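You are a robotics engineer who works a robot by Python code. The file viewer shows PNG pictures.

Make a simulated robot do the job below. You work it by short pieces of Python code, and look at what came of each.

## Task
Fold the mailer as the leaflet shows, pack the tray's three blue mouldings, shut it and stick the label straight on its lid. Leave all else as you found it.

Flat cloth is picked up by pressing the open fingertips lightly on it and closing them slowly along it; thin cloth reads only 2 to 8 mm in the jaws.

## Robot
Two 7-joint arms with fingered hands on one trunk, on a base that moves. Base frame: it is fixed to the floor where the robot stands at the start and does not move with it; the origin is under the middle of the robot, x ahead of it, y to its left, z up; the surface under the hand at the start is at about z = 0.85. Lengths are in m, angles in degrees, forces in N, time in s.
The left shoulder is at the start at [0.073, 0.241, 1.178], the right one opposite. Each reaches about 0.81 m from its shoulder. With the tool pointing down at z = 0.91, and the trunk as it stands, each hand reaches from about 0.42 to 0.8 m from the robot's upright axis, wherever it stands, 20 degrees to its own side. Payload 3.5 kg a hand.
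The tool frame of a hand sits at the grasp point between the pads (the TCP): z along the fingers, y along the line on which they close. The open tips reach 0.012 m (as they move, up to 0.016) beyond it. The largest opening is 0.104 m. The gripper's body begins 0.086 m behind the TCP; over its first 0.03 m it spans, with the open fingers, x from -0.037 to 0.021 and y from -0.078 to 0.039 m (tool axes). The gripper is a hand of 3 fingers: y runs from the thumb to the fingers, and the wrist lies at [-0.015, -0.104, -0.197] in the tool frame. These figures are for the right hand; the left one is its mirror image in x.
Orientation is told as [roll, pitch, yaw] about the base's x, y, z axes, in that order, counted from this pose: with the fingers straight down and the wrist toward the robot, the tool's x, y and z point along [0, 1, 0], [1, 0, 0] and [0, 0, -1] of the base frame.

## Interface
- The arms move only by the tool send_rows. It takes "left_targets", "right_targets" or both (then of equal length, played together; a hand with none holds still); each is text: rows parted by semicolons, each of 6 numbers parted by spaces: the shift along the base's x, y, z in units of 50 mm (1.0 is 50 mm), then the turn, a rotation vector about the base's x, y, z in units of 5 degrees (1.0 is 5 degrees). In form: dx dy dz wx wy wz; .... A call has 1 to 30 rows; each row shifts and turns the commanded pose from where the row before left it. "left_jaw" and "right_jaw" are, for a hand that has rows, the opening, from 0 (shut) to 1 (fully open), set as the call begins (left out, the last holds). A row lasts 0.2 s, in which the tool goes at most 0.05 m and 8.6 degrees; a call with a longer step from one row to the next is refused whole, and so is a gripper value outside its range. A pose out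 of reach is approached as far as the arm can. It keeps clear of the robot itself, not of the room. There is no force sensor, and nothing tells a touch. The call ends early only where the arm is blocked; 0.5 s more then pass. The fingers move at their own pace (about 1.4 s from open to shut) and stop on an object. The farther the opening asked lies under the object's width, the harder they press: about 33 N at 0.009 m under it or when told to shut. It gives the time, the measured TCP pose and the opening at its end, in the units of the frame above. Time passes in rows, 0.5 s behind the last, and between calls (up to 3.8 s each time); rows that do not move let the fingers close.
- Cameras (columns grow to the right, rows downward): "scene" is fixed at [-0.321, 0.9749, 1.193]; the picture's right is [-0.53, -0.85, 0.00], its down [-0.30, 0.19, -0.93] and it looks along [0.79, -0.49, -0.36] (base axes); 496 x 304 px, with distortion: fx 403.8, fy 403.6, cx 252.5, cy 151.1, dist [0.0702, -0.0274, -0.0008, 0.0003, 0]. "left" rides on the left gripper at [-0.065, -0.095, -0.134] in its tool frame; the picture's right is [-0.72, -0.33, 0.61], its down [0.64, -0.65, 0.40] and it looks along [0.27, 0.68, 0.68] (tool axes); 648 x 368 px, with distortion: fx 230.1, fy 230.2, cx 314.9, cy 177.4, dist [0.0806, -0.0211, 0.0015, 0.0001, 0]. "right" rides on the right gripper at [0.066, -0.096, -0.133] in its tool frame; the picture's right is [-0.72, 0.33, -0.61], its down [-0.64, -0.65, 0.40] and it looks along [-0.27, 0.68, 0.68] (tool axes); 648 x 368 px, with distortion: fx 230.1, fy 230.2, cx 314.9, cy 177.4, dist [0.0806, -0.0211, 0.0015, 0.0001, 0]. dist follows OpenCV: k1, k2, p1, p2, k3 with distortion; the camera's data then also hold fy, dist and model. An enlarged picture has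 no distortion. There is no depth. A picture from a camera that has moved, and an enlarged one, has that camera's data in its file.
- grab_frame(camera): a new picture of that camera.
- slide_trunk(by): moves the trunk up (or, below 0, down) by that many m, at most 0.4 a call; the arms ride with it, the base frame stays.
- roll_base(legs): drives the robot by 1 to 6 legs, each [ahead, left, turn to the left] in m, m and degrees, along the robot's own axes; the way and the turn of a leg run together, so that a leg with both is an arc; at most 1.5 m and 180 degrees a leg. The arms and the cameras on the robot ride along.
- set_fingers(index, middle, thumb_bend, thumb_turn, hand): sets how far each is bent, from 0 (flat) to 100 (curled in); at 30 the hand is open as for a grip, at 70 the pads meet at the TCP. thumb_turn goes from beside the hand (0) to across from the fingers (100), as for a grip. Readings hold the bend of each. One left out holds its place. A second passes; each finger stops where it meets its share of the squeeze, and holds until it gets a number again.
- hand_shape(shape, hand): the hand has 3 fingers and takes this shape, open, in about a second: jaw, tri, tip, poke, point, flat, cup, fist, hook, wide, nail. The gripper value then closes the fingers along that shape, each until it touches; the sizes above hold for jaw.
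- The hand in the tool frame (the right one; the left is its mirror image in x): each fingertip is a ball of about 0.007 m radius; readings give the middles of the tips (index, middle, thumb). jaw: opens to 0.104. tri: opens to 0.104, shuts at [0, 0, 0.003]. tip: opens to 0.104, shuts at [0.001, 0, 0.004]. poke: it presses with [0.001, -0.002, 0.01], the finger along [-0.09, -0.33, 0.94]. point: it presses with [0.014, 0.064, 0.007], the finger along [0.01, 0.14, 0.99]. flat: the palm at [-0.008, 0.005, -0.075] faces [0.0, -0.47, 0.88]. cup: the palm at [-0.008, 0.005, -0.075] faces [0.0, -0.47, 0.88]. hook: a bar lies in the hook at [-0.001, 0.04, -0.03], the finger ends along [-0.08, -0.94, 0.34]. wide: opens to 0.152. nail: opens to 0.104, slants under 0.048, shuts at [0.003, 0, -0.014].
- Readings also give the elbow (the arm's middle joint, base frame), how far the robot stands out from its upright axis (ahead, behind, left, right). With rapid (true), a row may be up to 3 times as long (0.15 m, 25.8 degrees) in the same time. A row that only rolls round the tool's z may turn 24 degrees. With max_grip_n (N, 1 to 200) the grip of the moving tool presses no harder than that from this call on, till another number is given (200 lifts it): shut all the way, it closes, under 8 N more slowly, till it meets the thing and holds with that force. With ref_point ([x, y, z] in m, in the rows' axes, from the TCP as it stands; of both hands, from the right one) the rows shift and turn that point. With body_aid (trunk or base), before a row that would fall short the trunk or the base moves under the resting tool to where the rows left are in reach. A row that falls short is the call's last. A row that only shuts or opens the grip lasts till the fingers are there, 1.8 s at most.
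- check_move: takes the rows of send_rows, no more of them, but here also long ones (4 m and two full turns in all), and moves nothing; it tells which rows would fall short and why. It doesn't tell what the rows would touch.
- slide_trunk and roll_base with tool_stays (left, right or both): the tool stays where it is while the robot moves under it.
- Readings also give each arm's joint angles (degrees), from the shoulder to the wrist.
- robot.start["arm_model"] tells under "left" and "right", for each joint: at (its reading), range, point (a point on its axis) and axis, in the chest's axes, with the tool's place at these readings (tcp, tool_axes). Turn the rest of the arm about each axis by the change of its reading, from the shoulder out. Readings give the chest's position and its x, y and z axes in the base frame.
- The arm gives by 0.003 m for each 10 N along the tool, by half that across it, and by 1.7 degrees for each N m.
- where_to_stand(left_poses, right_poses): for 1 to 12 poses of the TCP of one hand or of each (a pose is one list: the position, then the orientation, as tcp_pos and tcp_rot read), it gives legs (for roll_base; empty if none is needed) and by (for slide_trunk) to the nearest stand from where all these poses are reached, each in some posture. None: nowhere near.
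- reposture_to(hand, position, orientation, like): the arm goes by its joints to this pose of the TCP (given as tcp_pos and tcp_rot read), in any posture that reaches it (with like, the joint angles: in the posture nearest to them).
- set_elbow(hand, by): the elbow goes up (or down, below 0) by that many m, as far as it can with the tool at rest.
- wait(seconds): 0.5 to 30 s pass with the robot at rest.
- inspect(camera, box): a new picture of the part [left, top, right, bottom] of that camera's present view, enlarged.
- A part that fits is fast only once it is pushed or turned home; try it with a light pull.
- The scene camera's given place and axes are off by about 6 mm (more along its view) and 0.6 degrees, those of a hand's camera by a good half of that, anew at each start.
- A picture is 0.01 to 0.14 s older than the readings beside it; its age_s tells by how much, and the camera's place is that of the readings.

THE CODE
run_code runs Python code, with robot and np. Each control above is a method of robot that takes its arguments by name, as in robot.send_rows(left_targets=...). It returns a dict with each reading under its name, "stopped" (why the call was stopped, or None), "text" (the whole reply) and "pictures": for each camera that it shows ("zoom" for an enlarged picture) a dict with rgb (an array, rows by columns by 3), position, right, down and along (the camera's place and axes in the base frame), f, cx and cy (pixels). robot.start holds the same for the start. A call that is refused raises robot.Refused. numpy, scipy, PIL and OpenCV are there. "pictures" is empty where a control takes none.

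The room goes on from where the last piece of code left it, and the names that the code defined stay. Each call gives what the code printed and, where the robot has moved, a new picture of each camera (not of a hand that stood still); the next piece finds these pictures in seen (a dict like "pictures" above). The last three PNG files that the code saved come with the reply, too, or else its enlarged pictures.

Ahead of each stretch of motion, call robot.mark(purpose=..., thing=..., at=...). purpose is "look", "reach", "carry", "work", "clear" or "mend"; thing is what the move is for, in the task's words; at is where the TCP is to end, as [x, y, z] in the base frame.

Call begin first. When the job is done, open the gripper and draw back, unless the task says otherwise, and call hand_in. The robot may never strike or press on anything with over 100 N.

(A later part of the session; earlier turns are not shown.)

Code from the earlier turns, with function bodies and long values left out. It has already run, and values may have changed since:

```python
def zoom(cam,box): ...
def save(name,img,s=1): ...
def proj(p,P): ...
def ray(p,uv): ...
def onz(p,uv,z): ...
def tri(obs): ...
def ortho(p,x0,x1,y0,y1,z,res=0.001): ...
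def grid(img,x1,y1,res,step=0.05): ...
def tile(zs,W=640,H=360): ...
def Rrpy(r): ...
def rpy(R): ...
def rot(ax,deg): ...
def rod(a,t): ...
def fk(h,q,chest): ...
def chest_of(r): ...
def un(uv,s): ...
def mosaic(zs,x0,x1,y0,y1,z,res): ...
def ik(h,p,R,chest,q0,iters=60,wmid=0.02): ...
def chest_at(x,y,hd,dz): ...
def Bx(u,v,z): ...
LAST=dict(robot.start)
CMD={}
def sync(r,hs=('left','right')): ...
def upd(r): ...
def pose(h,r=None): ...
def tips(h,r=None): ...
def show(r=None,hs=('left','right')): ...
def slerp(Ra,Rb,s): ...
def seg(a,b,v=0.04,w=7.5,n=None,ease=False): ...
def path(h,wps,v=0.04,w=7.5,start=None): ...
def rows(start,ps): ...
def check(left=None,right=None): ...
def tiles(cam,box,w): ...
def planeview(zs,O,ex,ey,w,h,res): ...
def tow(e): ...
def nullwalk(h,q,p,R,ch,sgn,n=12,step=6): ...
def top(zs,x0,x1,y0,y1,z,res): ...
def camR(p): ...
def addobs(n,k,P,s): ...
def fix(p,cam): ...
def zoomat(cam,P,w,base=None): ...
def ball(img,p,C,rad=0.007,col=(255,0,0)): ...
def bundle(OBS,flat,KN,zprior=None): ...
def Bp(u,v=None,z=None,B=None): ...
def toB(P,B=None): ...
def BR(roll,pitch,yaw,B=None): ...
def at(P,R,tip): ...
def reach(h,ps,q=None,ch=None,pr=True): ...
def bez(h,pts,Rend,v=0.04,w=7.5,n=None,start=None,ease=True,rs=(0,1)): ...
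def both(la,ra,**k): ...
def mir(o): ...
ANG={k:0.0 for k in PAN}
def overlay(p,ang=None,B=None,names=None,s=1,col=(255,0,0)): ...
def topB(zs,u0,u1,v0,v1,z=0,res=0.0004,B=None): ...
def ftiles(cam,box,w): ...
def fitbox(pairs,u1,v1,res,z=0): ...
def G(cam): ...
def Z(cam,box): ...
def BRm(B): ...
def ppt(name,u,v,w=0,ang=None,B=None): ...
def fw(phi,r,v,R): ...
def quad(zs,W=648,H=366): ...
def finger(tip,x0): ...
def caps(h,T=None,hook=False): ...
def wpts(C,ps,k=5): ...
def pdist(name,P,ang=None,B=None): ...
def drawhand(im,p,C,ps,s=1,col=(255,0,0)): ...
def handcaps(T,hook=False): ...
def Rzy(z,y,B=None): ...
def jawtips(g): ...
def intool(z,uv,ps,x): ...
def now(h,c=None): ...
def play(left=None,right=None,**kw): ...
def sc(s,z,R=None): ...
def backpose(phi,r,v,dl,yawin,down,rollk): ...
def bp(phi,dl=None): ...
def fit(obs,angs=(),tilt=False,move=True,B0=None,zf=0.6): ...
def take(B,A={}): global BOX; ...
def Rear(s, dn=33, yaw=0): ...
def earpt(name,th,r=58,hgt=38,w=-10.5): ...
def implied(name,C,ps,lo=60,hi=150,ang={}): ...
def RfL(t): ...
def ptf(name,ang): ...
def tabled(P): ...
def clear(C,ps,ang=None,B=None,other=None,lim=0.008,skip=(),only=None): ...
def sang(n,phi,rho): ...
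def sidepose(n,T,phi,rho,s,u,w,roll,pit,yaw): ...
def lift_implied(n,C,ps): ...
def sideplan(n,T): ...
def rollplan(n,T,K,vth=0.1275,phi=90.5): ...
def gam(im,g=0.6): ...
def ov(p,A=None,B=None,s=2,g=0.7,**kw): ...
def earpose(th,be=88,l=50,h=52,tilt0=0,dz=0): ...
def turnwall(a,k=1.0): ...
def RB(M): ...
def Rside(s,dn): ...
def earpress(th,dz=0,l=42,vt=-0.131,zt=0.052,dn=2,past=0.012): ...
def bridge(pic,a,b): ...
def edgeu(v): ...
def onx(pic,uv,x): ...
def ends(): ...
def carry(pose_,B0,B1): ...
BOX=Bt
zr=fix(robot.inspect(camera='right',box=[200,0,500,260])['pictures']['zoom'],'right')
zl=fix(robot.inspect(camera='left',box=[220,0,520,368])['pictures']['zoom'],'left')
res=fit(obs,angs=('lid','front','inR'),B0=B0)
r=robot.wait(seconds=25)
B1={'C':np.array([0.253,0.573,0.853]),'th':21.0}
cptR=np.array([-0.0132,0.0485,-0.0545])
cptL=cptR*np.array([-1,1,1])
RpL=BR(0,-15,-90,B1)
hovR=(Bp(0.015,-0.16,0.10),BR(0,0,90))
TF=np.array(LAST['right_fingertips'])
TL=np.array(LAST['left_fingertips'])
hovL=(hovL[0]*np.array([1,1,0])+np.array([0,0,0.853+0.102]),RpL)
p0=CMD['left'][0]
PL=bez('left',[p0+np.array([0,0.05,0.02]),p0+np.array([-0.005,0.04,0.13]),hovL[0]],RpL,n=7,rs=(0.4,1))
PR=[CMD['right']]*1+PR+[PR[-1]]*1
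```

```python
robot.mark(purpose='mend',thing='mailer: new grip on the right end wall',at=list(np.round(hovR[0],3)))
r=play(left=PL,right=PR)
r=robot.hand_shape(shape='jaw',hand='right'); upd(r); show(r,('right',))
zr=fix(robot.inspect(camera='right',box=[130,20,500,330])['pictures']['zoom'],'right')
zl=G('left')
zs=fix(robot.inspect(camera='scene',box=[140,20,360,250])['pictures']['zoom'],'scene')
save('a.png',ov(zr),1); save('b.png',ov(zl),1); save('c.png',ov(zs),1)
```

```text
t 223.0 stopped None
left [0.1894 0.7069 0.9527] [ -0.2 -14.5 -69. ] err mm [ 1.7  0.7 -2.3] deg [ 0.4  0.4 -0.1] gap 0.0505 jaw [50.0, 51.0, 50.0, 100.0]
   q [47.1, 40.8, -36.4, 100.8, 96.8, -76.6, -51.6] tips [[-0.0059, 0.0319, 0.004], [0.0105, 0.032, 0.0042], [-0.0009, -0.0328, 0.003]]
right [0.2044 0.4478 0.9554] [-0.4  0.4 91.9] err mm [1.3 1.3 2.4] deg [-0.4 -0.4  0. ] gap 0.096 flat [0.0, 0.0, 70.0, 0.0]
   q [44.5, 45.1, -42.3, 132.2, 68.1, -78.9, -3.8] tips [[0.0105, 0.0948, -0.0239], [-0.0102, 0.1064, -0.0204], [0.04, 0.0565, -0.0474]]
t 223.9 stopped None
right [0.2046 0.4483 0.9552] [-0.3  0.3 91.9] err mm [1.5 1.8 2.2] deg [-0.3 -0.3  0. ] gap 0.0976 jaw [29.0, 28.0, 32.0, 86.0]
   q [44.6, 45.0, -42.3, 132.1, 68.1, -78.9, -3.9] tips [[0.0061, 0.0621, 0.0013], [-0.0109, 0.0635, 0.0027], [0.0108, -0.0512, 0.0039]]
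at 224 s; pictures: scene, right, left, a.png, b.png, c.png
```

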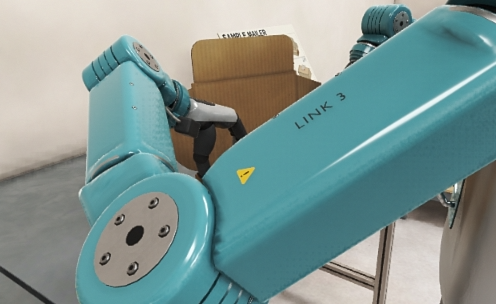

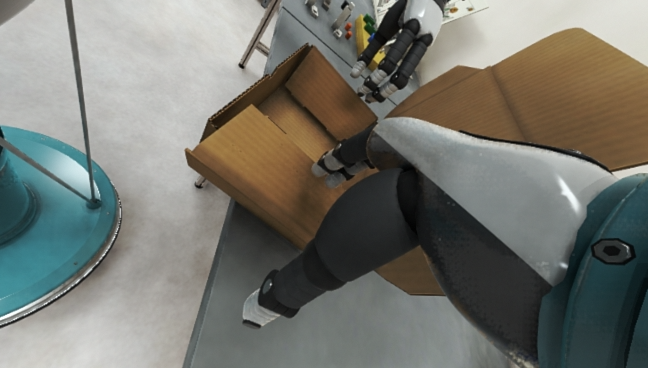

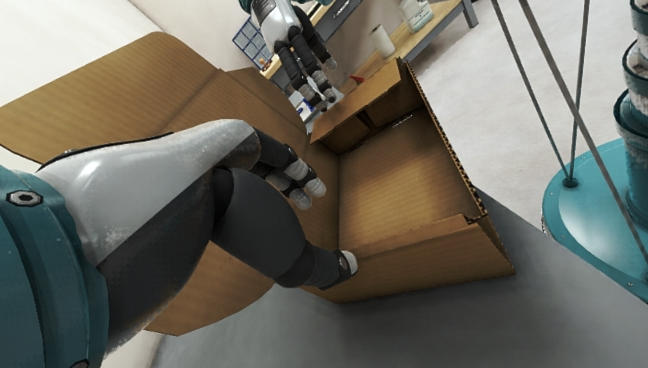

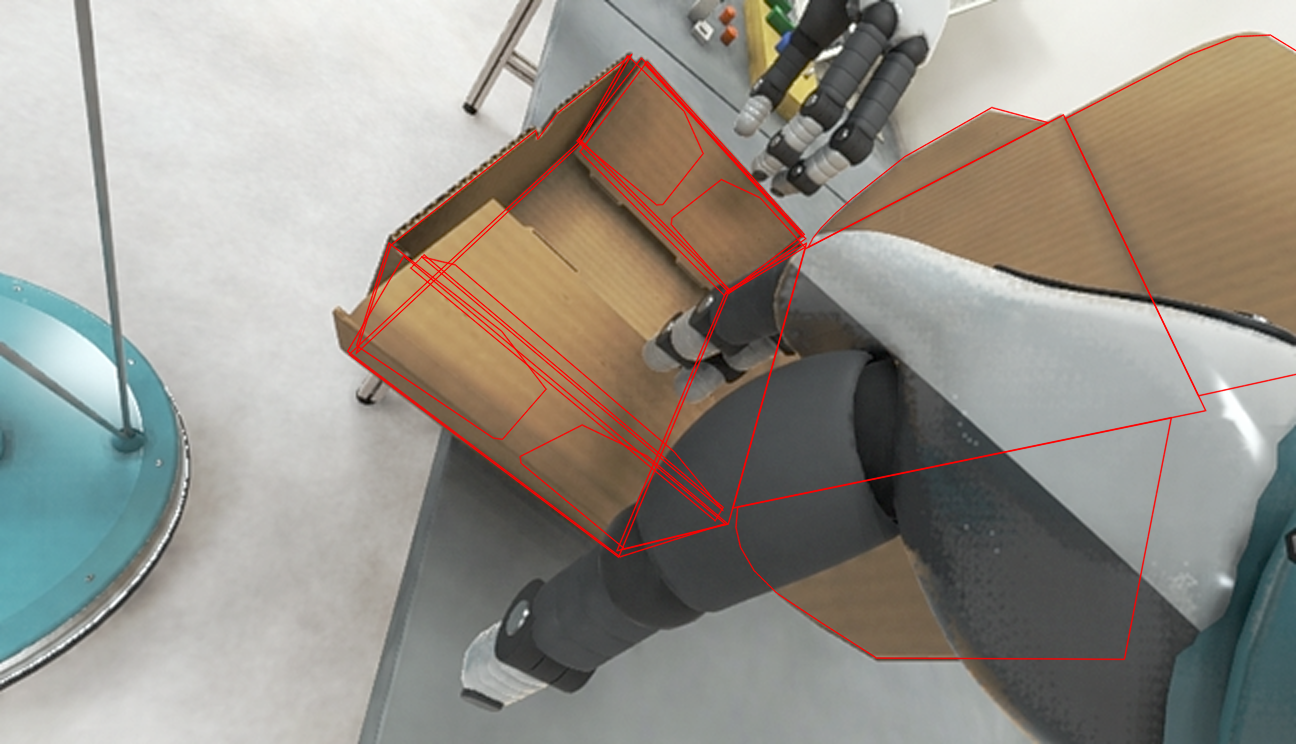

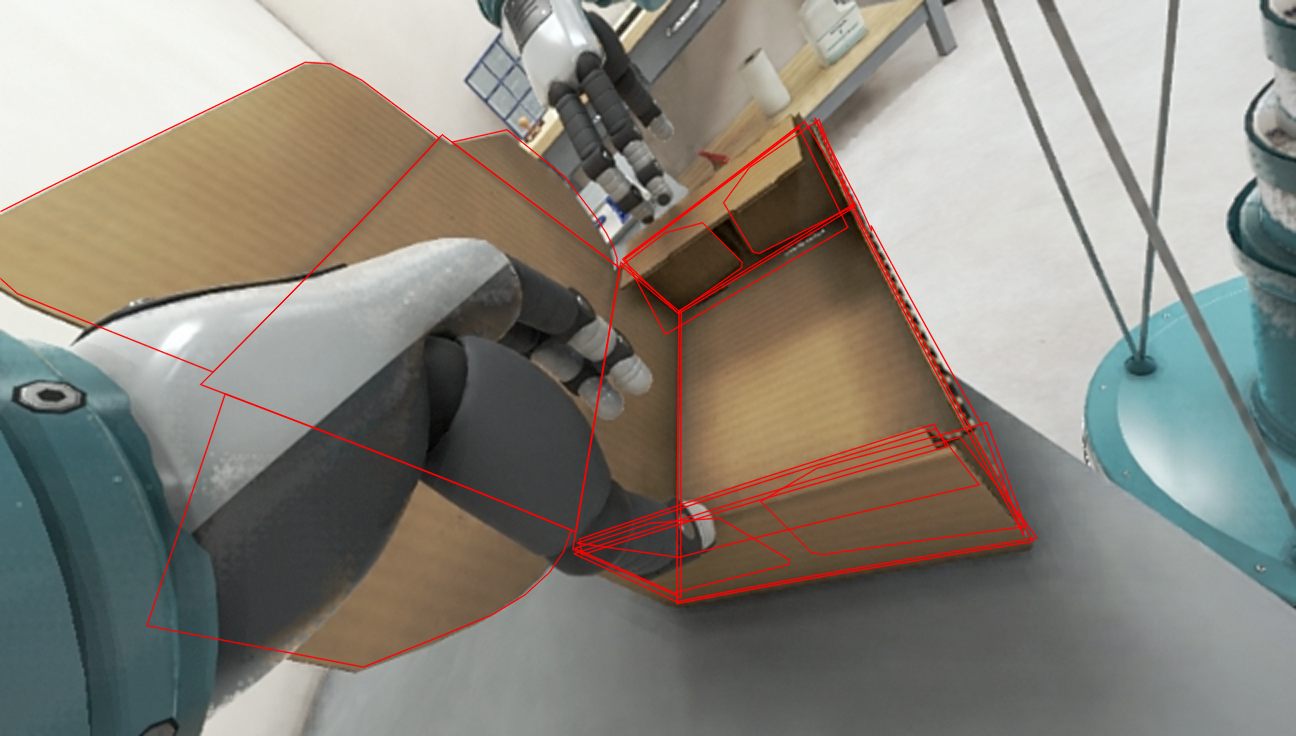

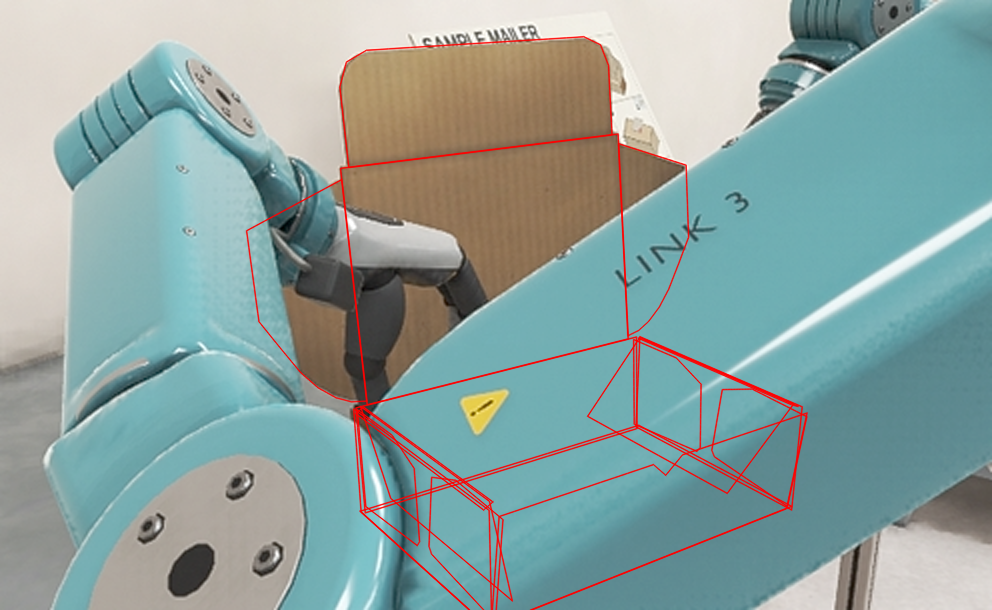

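```python
zr2=fix(robot.inspect(camera='right',box=[160,80,340,220])['pictures']['zoom'],'right')
zl2=fix(robot.inspect(camera='left',box=[290,40,450,180])['pictures']['zoom'],'left')
obs=[(zr,un((335,312),2),'outR',(-78,-192,-3)),
     (zr,un((494,199),2),'inR',(-70.7,-269,-3)),
     (zl,un((803,157),2),'inR',(-70.7,-269,-3)),
     (zl,un((619,285),2),'inR',(70.7,-269,-3)),
     (zl,un((796,115),2),'outR',(-78,-192,-3)),
    ]
ANG.update(sang('R',75,115))
res=fit(obs,angs=('outR','inR'),move=False,B0=BOX)
ANG.update(res[1])
save('a.png',ov(zr2),1); save('b.png',ov(zl2),1)
```

```text
res [1.2 1.3 0.8 0.9 3.3]
C [0.1829 0.606  0.8527] th 1.9 pi -0.0 ro -0.0 {'outR': 69.0, 'inR': 51.5}
at 224 s; pictures: a.png, b.png
```

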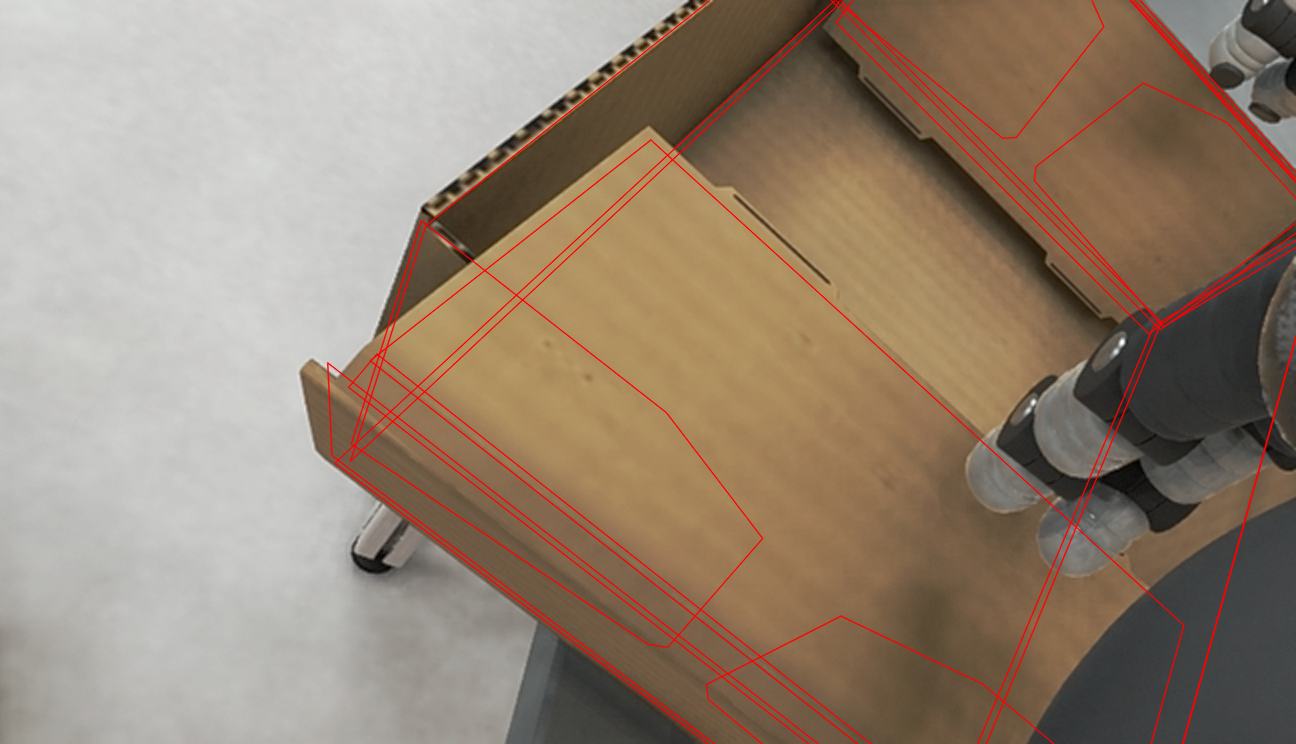

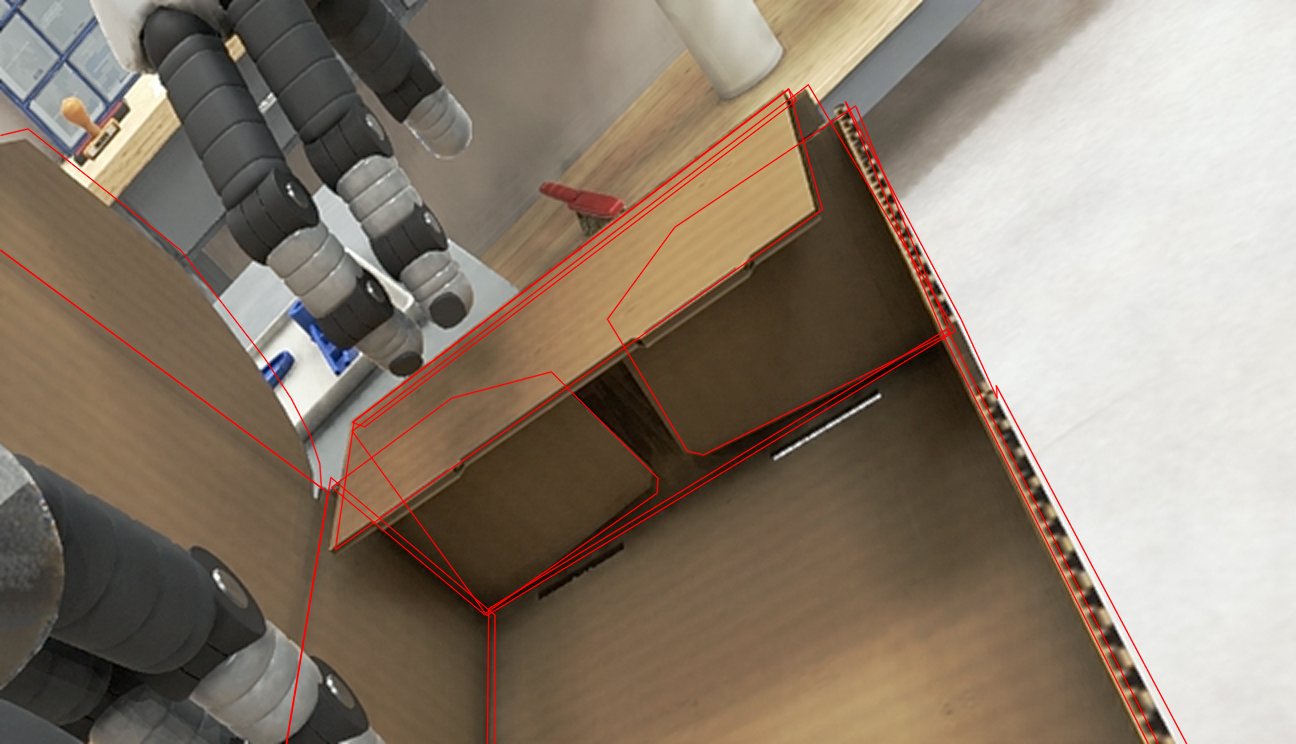

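```python
TFL=np.array([[-0.0105,0.0948,-0.0239],[0.0102,0.1064,-0.0204],[-0.046,0.02,-0.045]])
RpL=BR(0,-15,-90)
pa=at(Bp(-0.004,0.115,0.085),RpL,cptL); pb=at(Bp(-0.004,0.115,0.054),RpL,cptL)
print(np.round(toB(pa[0],BOX)*1000),np.round(toB(pb[0],BOX)*1000))
PL=bez('left',[pa[0]+np.array([0,0,0.03]),pa[0]],RpL,n=4,rs=(0,0.8))+seg(pa,pb,n=3)
print(robot.check_move(left_targets=rows(CMD['left'],PL))['text'])
for p in PL: print(np.round(toB(p[0],BOX)*1000), [list(np.round(toB(p[0]+p[1]@t,BOX)*1000)) for t in list(TFL)+[cptL]])
print([np.round(toB(ppt(n,0,v,w,ANG,BOX),BOX)*1000,1) for n,v,w in (('outL',192,-3),('brL',192,-3),('brL',198.5,-3),('inL',198.5,-3),('inL',269,-3))])
```

```text
[-17. 148.  20.] [-17. 148. -11.]
every row is in reach
left fingertips at the last pose, as now bent (base frame): [[0.155, 0.722, 0.844], [0.172, 0.722, 0.844], [0.159, 0.785, 0.829]]
[ -1. 117.  82.] [[np.float64(10.0), np.float64(32.0), np.float64(129.0)], [np.float64(33.0), np.float64(25.0), np.float64(129.0)], [np.float64(-44.0), np.float64(99.0), np.float64(130.0)], [np.float64(20.0), np.float64(89.0), np.float64(147.0)]]
[-11. 136.  55.] [[np.float64(-11.0), np.float64(50.0), np.float64(103.0)], [np.float64(11.0), np.float64(40.0), np.float64(103.0)], [np.float64(-56.0), np.float64(122.0), np.float64(104.0)], [np.float64(6.0), np.float64(105.0), np.float64(121.0)]]
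[-16. 146.  33.] [[np.float64(-27.0), np.float64(60.0), np.float64(81.0)], [np.float64(-6.0), np.float64(48.0), np.float64(80.0)], [np.float64(-62.0), np.float64(138.0), np.float64(82.0)], [np.float64(-3.0), np.float64(113.0), np.float64(98.0)]]
[-17. 148.  20.] [[np.float64(-28.0), np.float64(62.0), np.float64(67.0)], [np.float64(-7.0), np.float64(50.0), np.float64(67.0)], [np.float64(-63.0), np.float64(140.0), np.float64(68.0)], [np.float64(-4.0), np.float64(115.0), np.float64(85.0)]]
[-17. 148.   9.] [[np.float64(-28.0), np.float64(62.0), np.float64(57.0)], [np.float64(-7.0), np.float64(50.0), np.float64(57.0)], [np.float64(-63.0), np.float64(140.0), np.float64(58.0)], [np.float64(-4.0), np.float64(115.0), np.float64(75.0)]]
[-17. 148.  -1.] [[np.float64(-28.0), np.float64(62.0), np.float64(47.0)], [np.float64(-7.0), np.float64(50.0), np.float64(46.0)], [np.float64(-63.0), np.float64(140.0), np.float64(48.0)], [np.float64(-4.0), np.float64(115.0), np.float64(64.0)]]
[-17. 148. -11.] [[np.float64(-28.0), np.float64(62.0), np.float64(36.0)], [np.float64(-7.0), np.float64(50.0), np.float64(36.0)], [np.float64(-63.0), np.float64(140.0), np.float64(37.0)], [np.float64(-4.0), np.float64(115.0), np.float64(54.0)]]
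[array([ -0., 121.,  72.]), array([  0. , 120.2,  73.3]), array([  0. , 114.4,  76.2]), array([  0. , 112.2,  75.3]), array([ 0. , 95.8,  6.7])]
at 224 s; pictures: scene
```

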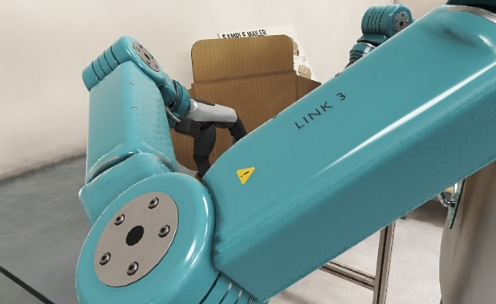

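```python
RpL=BR(0,-17,-90)
pa=at(Bp(0.004,0.116,0.085),RpL,cptL); pb=at(Bp(0.004,0.116,0.057),RpL,cptL)
robot.mark(purpose='work',thing='mailer: left bridge, tabs into the slots',at=list(np.round(pb[0],3)))
r=robot.hand_shape(shape='flat',hand='left'); upd(r); show(r,('left',))
PL=bez('left',[pa[0]+np.array([0,0,0.03]),pa[0]],RpL,n=4,rs=(0,0.8))+seg(pa,pb,n=4)
r=play(left=PL)
print(np.round(toB(pose('left')[0]+pose('left')[1]@cptL,BOX)*1000,1))
zr2=fix(robot.inspect(camera='right',box=[250,30,400,150])['pictures']['zoom'],'right')
zl2=G('left')
save('a.png',gam(zr2['rgb'],0.6),2); save('b.png',ov(zl2),1)
```

```text
t 225.1 stopped None
left [0.1886 0.7078 0.9546] [ -0.3 -14.4 -69. ] err mm [ 0.9  1.6 -0.4] deg [ 0.5  0.5 -0.1] gap 0.0961 flat [6.0, 3.0, 33.0, 14.0]
   q [47.1, 40.9, -36.4, 101.0, 96.7, -76.7, -51.4] tips [[-0.0115, 0.0908, -0.0191], [0.0105, 0.1025, -0.0149], [-0.0461, 0.0522, -0.0458]]
t 227.2 stopped None
left [0.169  0.7502 0.8584] [ -1.2 -18.9 -87.9] err mm [ 0.  -1.8 14.7] deg [-1.9  1.1 -0.1] gap 0.0961 flat [1.0, 0.0, 70.0, 0.0]
   q [47.2, 34.4, -39.3, 71.1, 103.8, -92.5, -89.4] tips [[-0.0108, 0.0955, -0.0243], [0.01, 0.1062, -0.0187], [-0.0402, 0.0601, -0.055]]
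[  5.2 116.4  72.4]
at 227 s; pictures: scene, left, a.png, b.png
```

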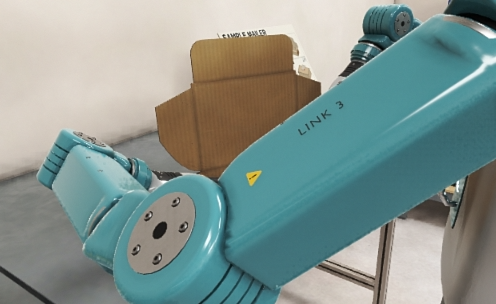

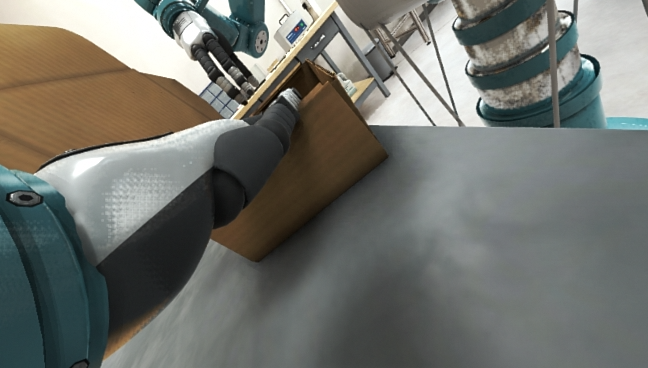

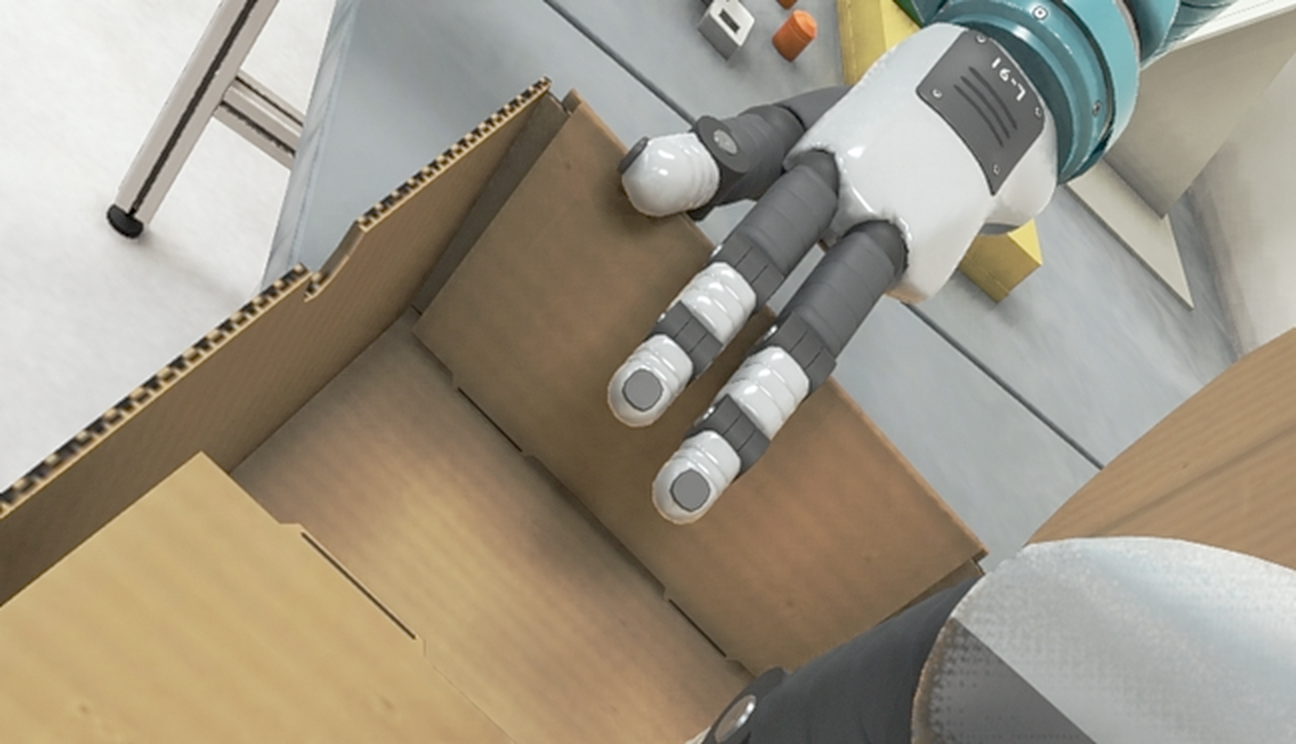

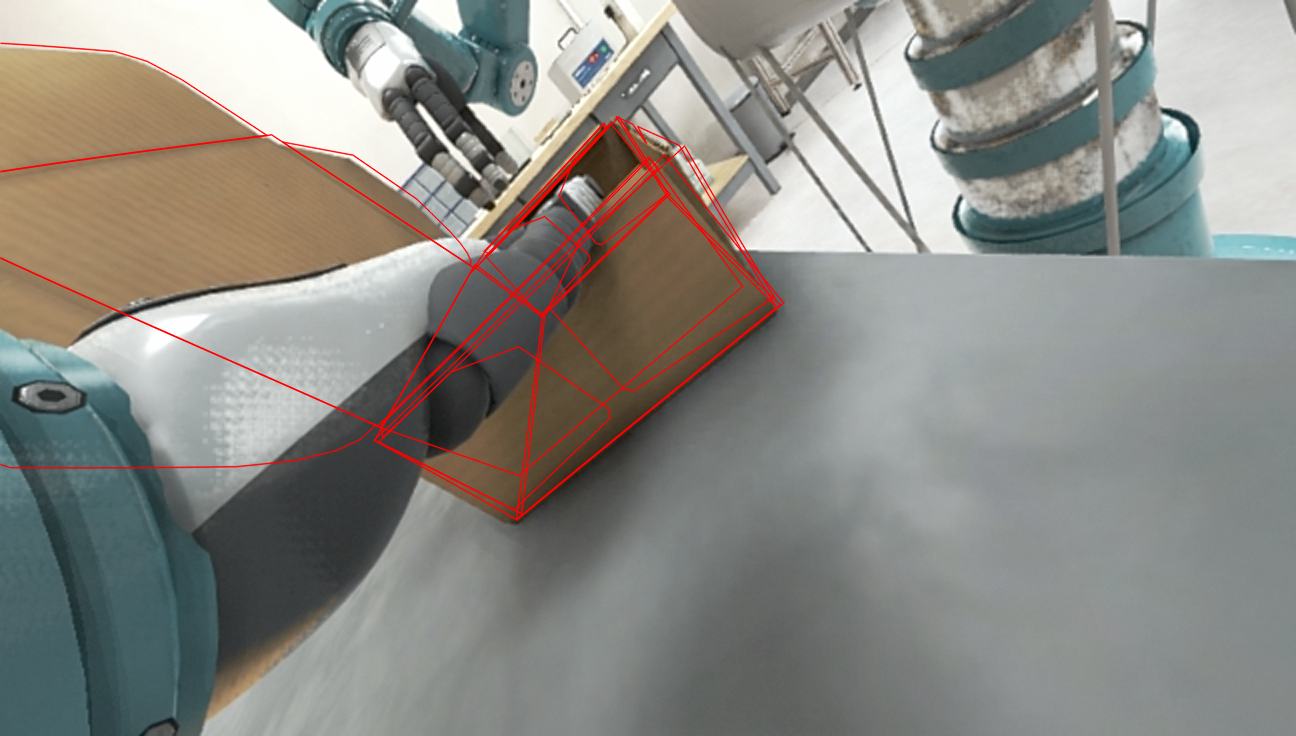

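```python
zr3=fix(robot.inspect(camera='right',box=[272,72,352,132])['pictures']['zoom'],'right')
img=gam(zr3['rgb'],0.5); import cv2
img=cv2.resize(img,None,fx=2,fy=2,interpolation=cv2.INTER_CUBIC); img=np.ascontiguousarray(img)
img2=img.copy()
for u0,u1 in ((-56.3,-24.7),(24.7,56.3)):
    Q=np.array([Bp(u0/1000,0.110,0),Bp(u1/1000,0.110,0),Bp(u1/1000,0.1145,0),Bp(u0/1000,0.1145,0)])
    q=(proj(zr3,Q)*2+0.5).astype(np.int32)
    cv2.polylines(img2,[q],True,(255,0,0),1)
save('a.png',img,1); save('b.png',img2,1)
```

```text
at 227 s; pictures: a.png, b.png
```

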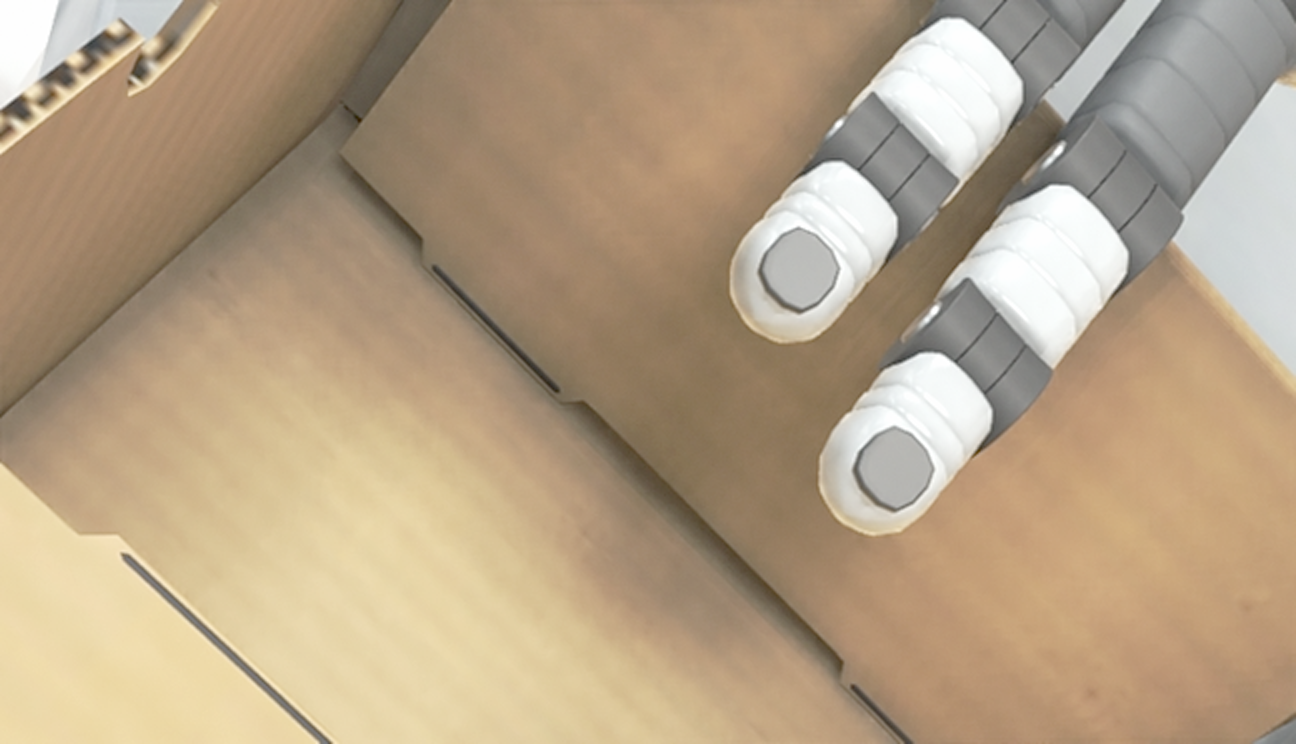

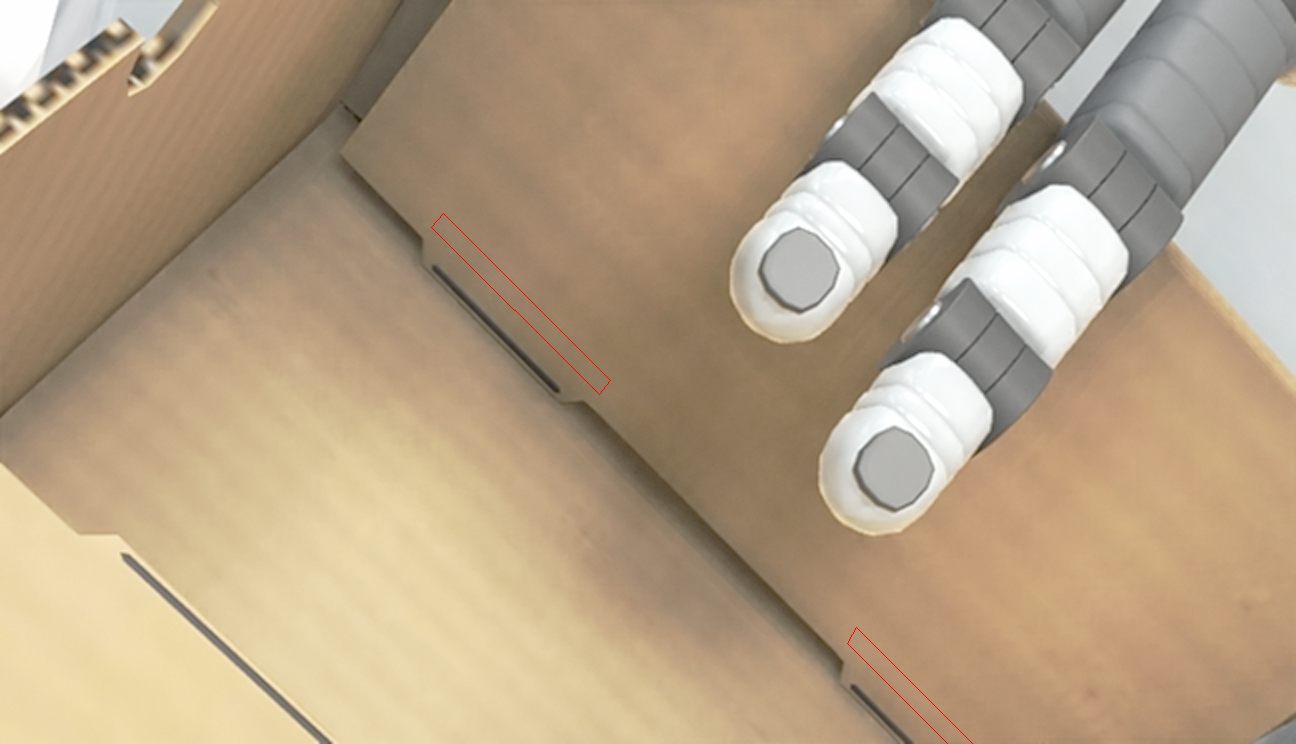

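```python
TJ=jawtips(0.052); print(TJ)
def thp(v,z,pit,u=0.0): return at(Bp(u,v/1000,z/1000),BR(0,pit,90),TJ[2])
K=[thp(-160,66,-19),thp(-150,61,-17),thp(-139,61,-12),thp(-130,61,-5),thp(-129,60,4),thp(-129,58,12)]
AA=[(69,109),(73,108),(82,112),(89,118),(90,124),(90,131)]
PR=bez('right',[K[0][0]+np.array([0,0,0.02]),K[0][0]],K[0][1],n=4)+K[1:]
AA=[AA[0]]*3+AA
for p,a in zip(PR,AA):
    A=dict(ANG); A.update(sang('R',*a))
    print([np.round(toB(p[0]+p[1]@t,BOX)*1000).tolist() for t in TJ[1:]],clear(caps('right',TJ),p,A,BOX,lim=0.004))
print(robot.check_move(right_targets=rows(CMD['right'],PR))['text'])
```

```text
[[ 0.006   0.034   0.0036]
 [-0.011   0.0344  0.0044]
 [ 0.     -0.034   0.003 ]]
[[21.0, -114.0, 97.0], [10.0, -182.0, 94.0]] {}
[[15.0, -102.0, 96.0], [4.0, -170.0, 86.0]] {}
[[12.0, -96.0, 92.0], [1.0, -162.0, 75.0]] {}
[[11.0, -95.0, 87.0], [0.0, -160.0, 66.0]] {'middle3-inR': 4.0}
[[11.0, -84.0, 80.0], [0.0, -150.0, 61.0]] {'thumb3-outR': 2.6, 'thumb3-brR': 3.2, 'index3-inR': -1.6, 'middle3-inR': -2.2}
[[11.0, -72.0, 74.0], [0.0, -139.0, 61.0]] {'thumb3-outR': 2.3, 'thumb3-brR': 3.8, 'index3-inR': 2.6, 'middle3-inR': 2.1}
[[11.0, -62.0, 66.0], [-0.0, -130.0, 61.0]] {'thumb3-outR': 1.1, 'thumb3-brR': 2.7}
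[[11.0, -61.0, 54.0], [0.0, -129.0, 60.0]] {'thumb2-outR': 1.9, 'thumb3-outR': 0.4, 'thumb2-brR': 1.4, 'thumb3-brR': 1.4, 'index3-inR': 3.1, 'middle3-inR': 2.6}
[[11.0, -62.0, 42.0], [0.0, -129.0, 58.0]] {'thumb2-outR': -1.8, 'thumb3-outR': -1.8, 'thumb2-brR': -2.4, 'thumb3-brR': -1.3, 'index3-inR': 0.3, 'middle3-inR': -0.2, 'thumb2-inR': 1.9}
every row is in reach
right fingertips at the last pose, as now bent (base frame): [[0.179, 0.568, 0.895], [0.196, 0.568, 0.893], [0.189, 0.452, 0.92]]
at 227 s; pictures: scene
```

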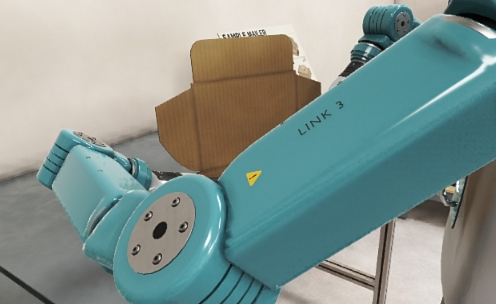

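```python
TJ=jawtips(0.048)
K=[thp(-159,65,-20),thp(-149,60,-18),thp(-139,60,-13),thp(-130,60,-6),thp(-129.5,59,3),thp(-130,57,10)]
PR=bez('right',[K[0][0]+np.array([0,0,0.02]),K[0][0]],K[0][1],n=4)+K[1:]
robot.mark(purpose='work',thing='mailer: right end wall and inner panel',at=list(np.round(K[-1][0],3)))
r=play(right=PR,right_jaw=0.46)
print([np.round(toB(t,BOX)*1000,1) for t in tips('right')])
ANG.update(sang('R',90,135))
zr=fix(robot.inspect(camera='right',box=[130,20,450,300])['pictures']['zoom'],'right')
zl=fix(robot.inspect(camera='left',box=[180,20,420,160])['pictures']['zoom'],'left')
save('a.png',ov(zr),1); save('b.png',gam(zl['rgb'],0.6),2)
```

```text
t 229.8 stopped None
right [0.1855 0.5147 0.9255] [-1.   7.7 91.9] err mm [-0.6  6.7 18.1] deg [ 2.3 -0.9  0.2] gap 0.0468 jaw [53.0, 55.0, 52.0, 100.0]
   q [50.0, 27.1, -53.5, 122.1, 55.6, -88.4, 1.9] tips [[0.006, 0.0297, 0.0041], [-0.0112, 0.0278, 0.0027], [-0.0003, -0.0321, 0.0031]]
[array([ -6.3, -62.4,  64.4]), array([ 10.8, -64.1,  66.3]), array([  -0. , -123.5,   73.7])]
at 230 s; pictures: scene, right, left, a.png, b.png
```

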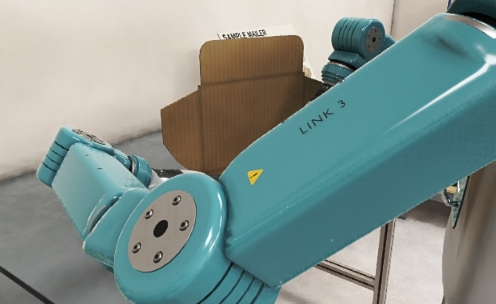

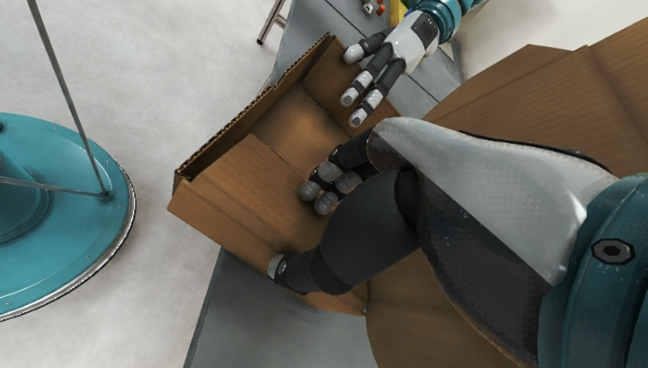

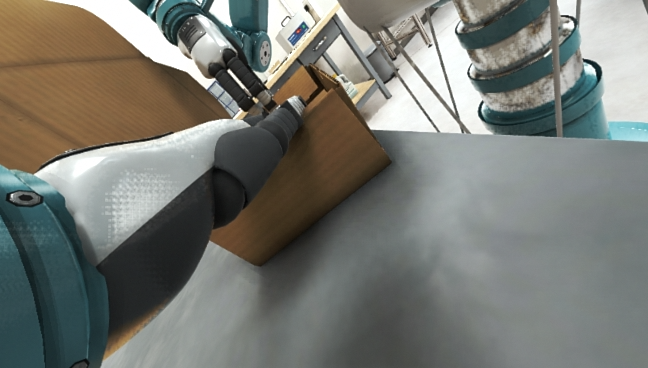

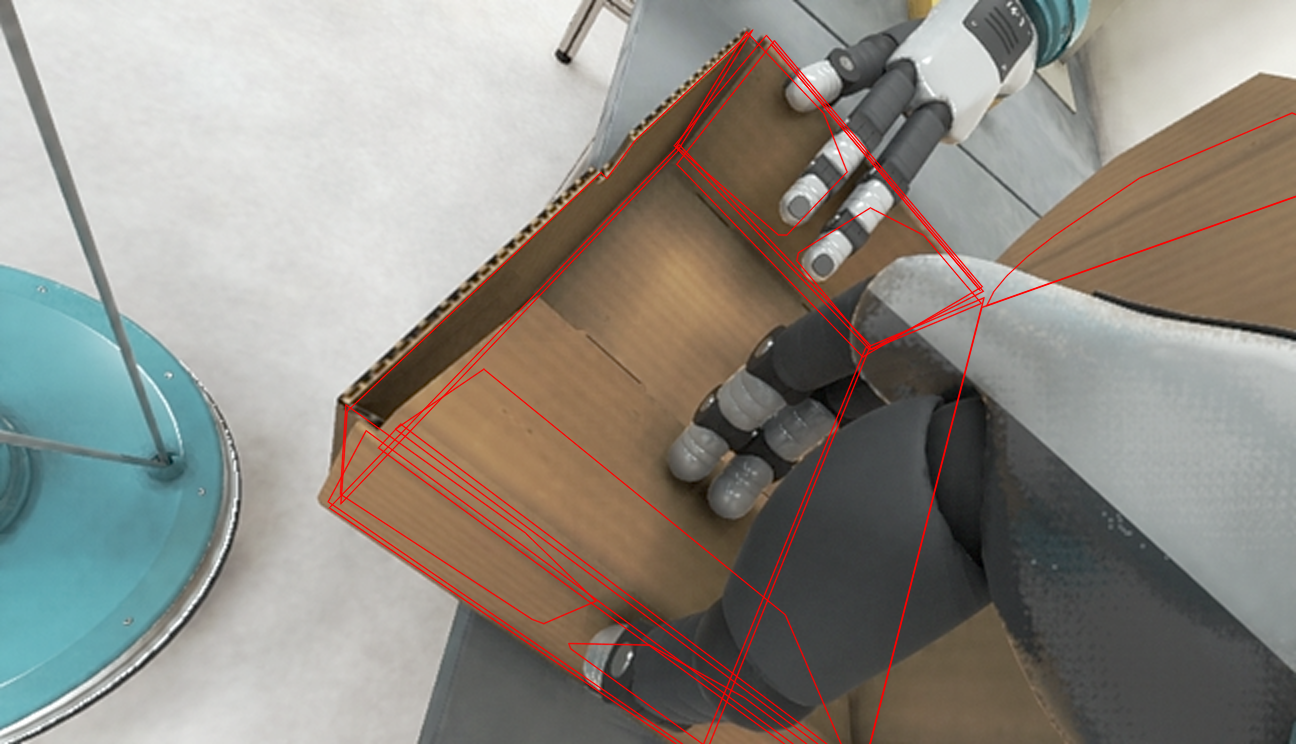

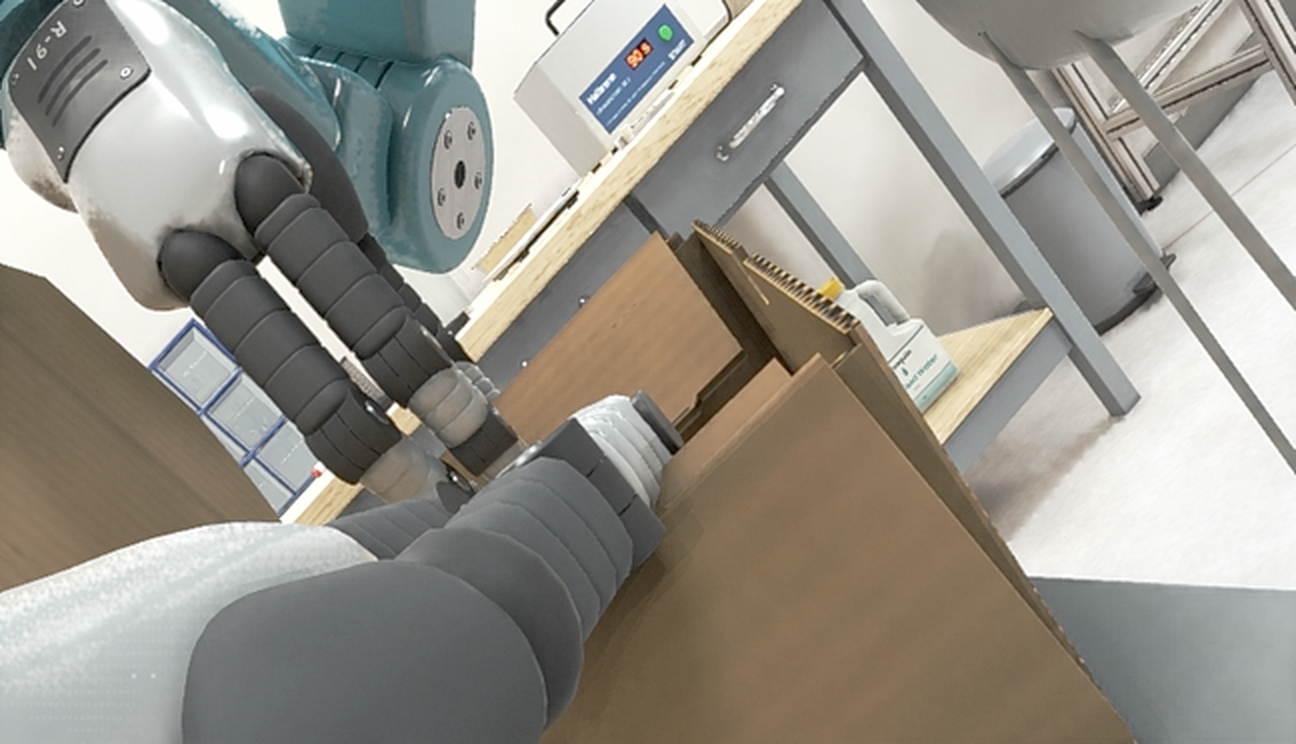

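```python
z1=fix(robot.inspect(camera='right',box=[160,130,280,230])['pictures']['zoom'],'right')
z2=fix(robot.inspect(camera='right',box=[260,230,420,350])['pictures']['zoom'],'right')
z3=fix(robot.inspect(camera='left',box=[260,50,350,120])['pictures']['zoom'],'left')
ANG.update(sang('R',90,112))
save('a.png',ov(z1,g=0.55),1); save('b.png',ov(z2,g=0.55),1); save('c.png',ov(z3,g=0.55),1)
print(LAST['text'])
```

```text
t: 229.8
left_tcp_pos: [0.1682, 0.7497, 0.8645]
left_tcp_rot: [-1.6, -19.2, -88.0]
left_finger_gap: 0.0961
left_shape: flat
left_bend: [1.0, 0.0, 70.0, 0.0]
left_fingertips: [[-0.0108, 0.0955, -0.0243], [0.01, 0.1062, -0.0187], [-0.0401, 0.0572, -0.0497]]
left_joint angles: [47.5, 34.2, -39.2, 70.9, 104.3, -92.9, -88.9]
left_elbow: [-0.0929, 0.8788, 1.0287]
right_tcp_pos: [0.1855, 0.5147, 0.9255]
right_tcp_rot: [-1.0, 7.7, 91.9]
right_finger_gap: 0.0468
right_shape: jaw
right_bend: [53.0, 55.0, 52.0, 100.0]
right_fingertips: [[0.006, 0.0297, 0.0041], [-0.0112, 0.0278, 0.0027], [-0.0003, -0.0321, 0.0031]]
right_joint angles: [50.0, 27.1, -53.5, 122.1, 55.6, -88.4, 1.9]
right_elbow: [0.1972, 0.1863, 1.0176]
right joints allow a turn about the tool's z of: [60.0, -190.0]
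trunk travel left (down, up): [-0.307, 0.447]
robot x, y, heading: [-0.179, 0.4182, 21.3]
stands out: [0.568, 0.24, 0.469, 0.429]
chest position: [-0.1416, 0.432, 1.2126]
chest axes: [[0.9244, 0.3628, -0.1175], [-0.3652, 0.9309, 0.0008], [0.1097, 0.0422, 0.9931]]
at 230 s; pictures: a.png, b.png, c.png
```

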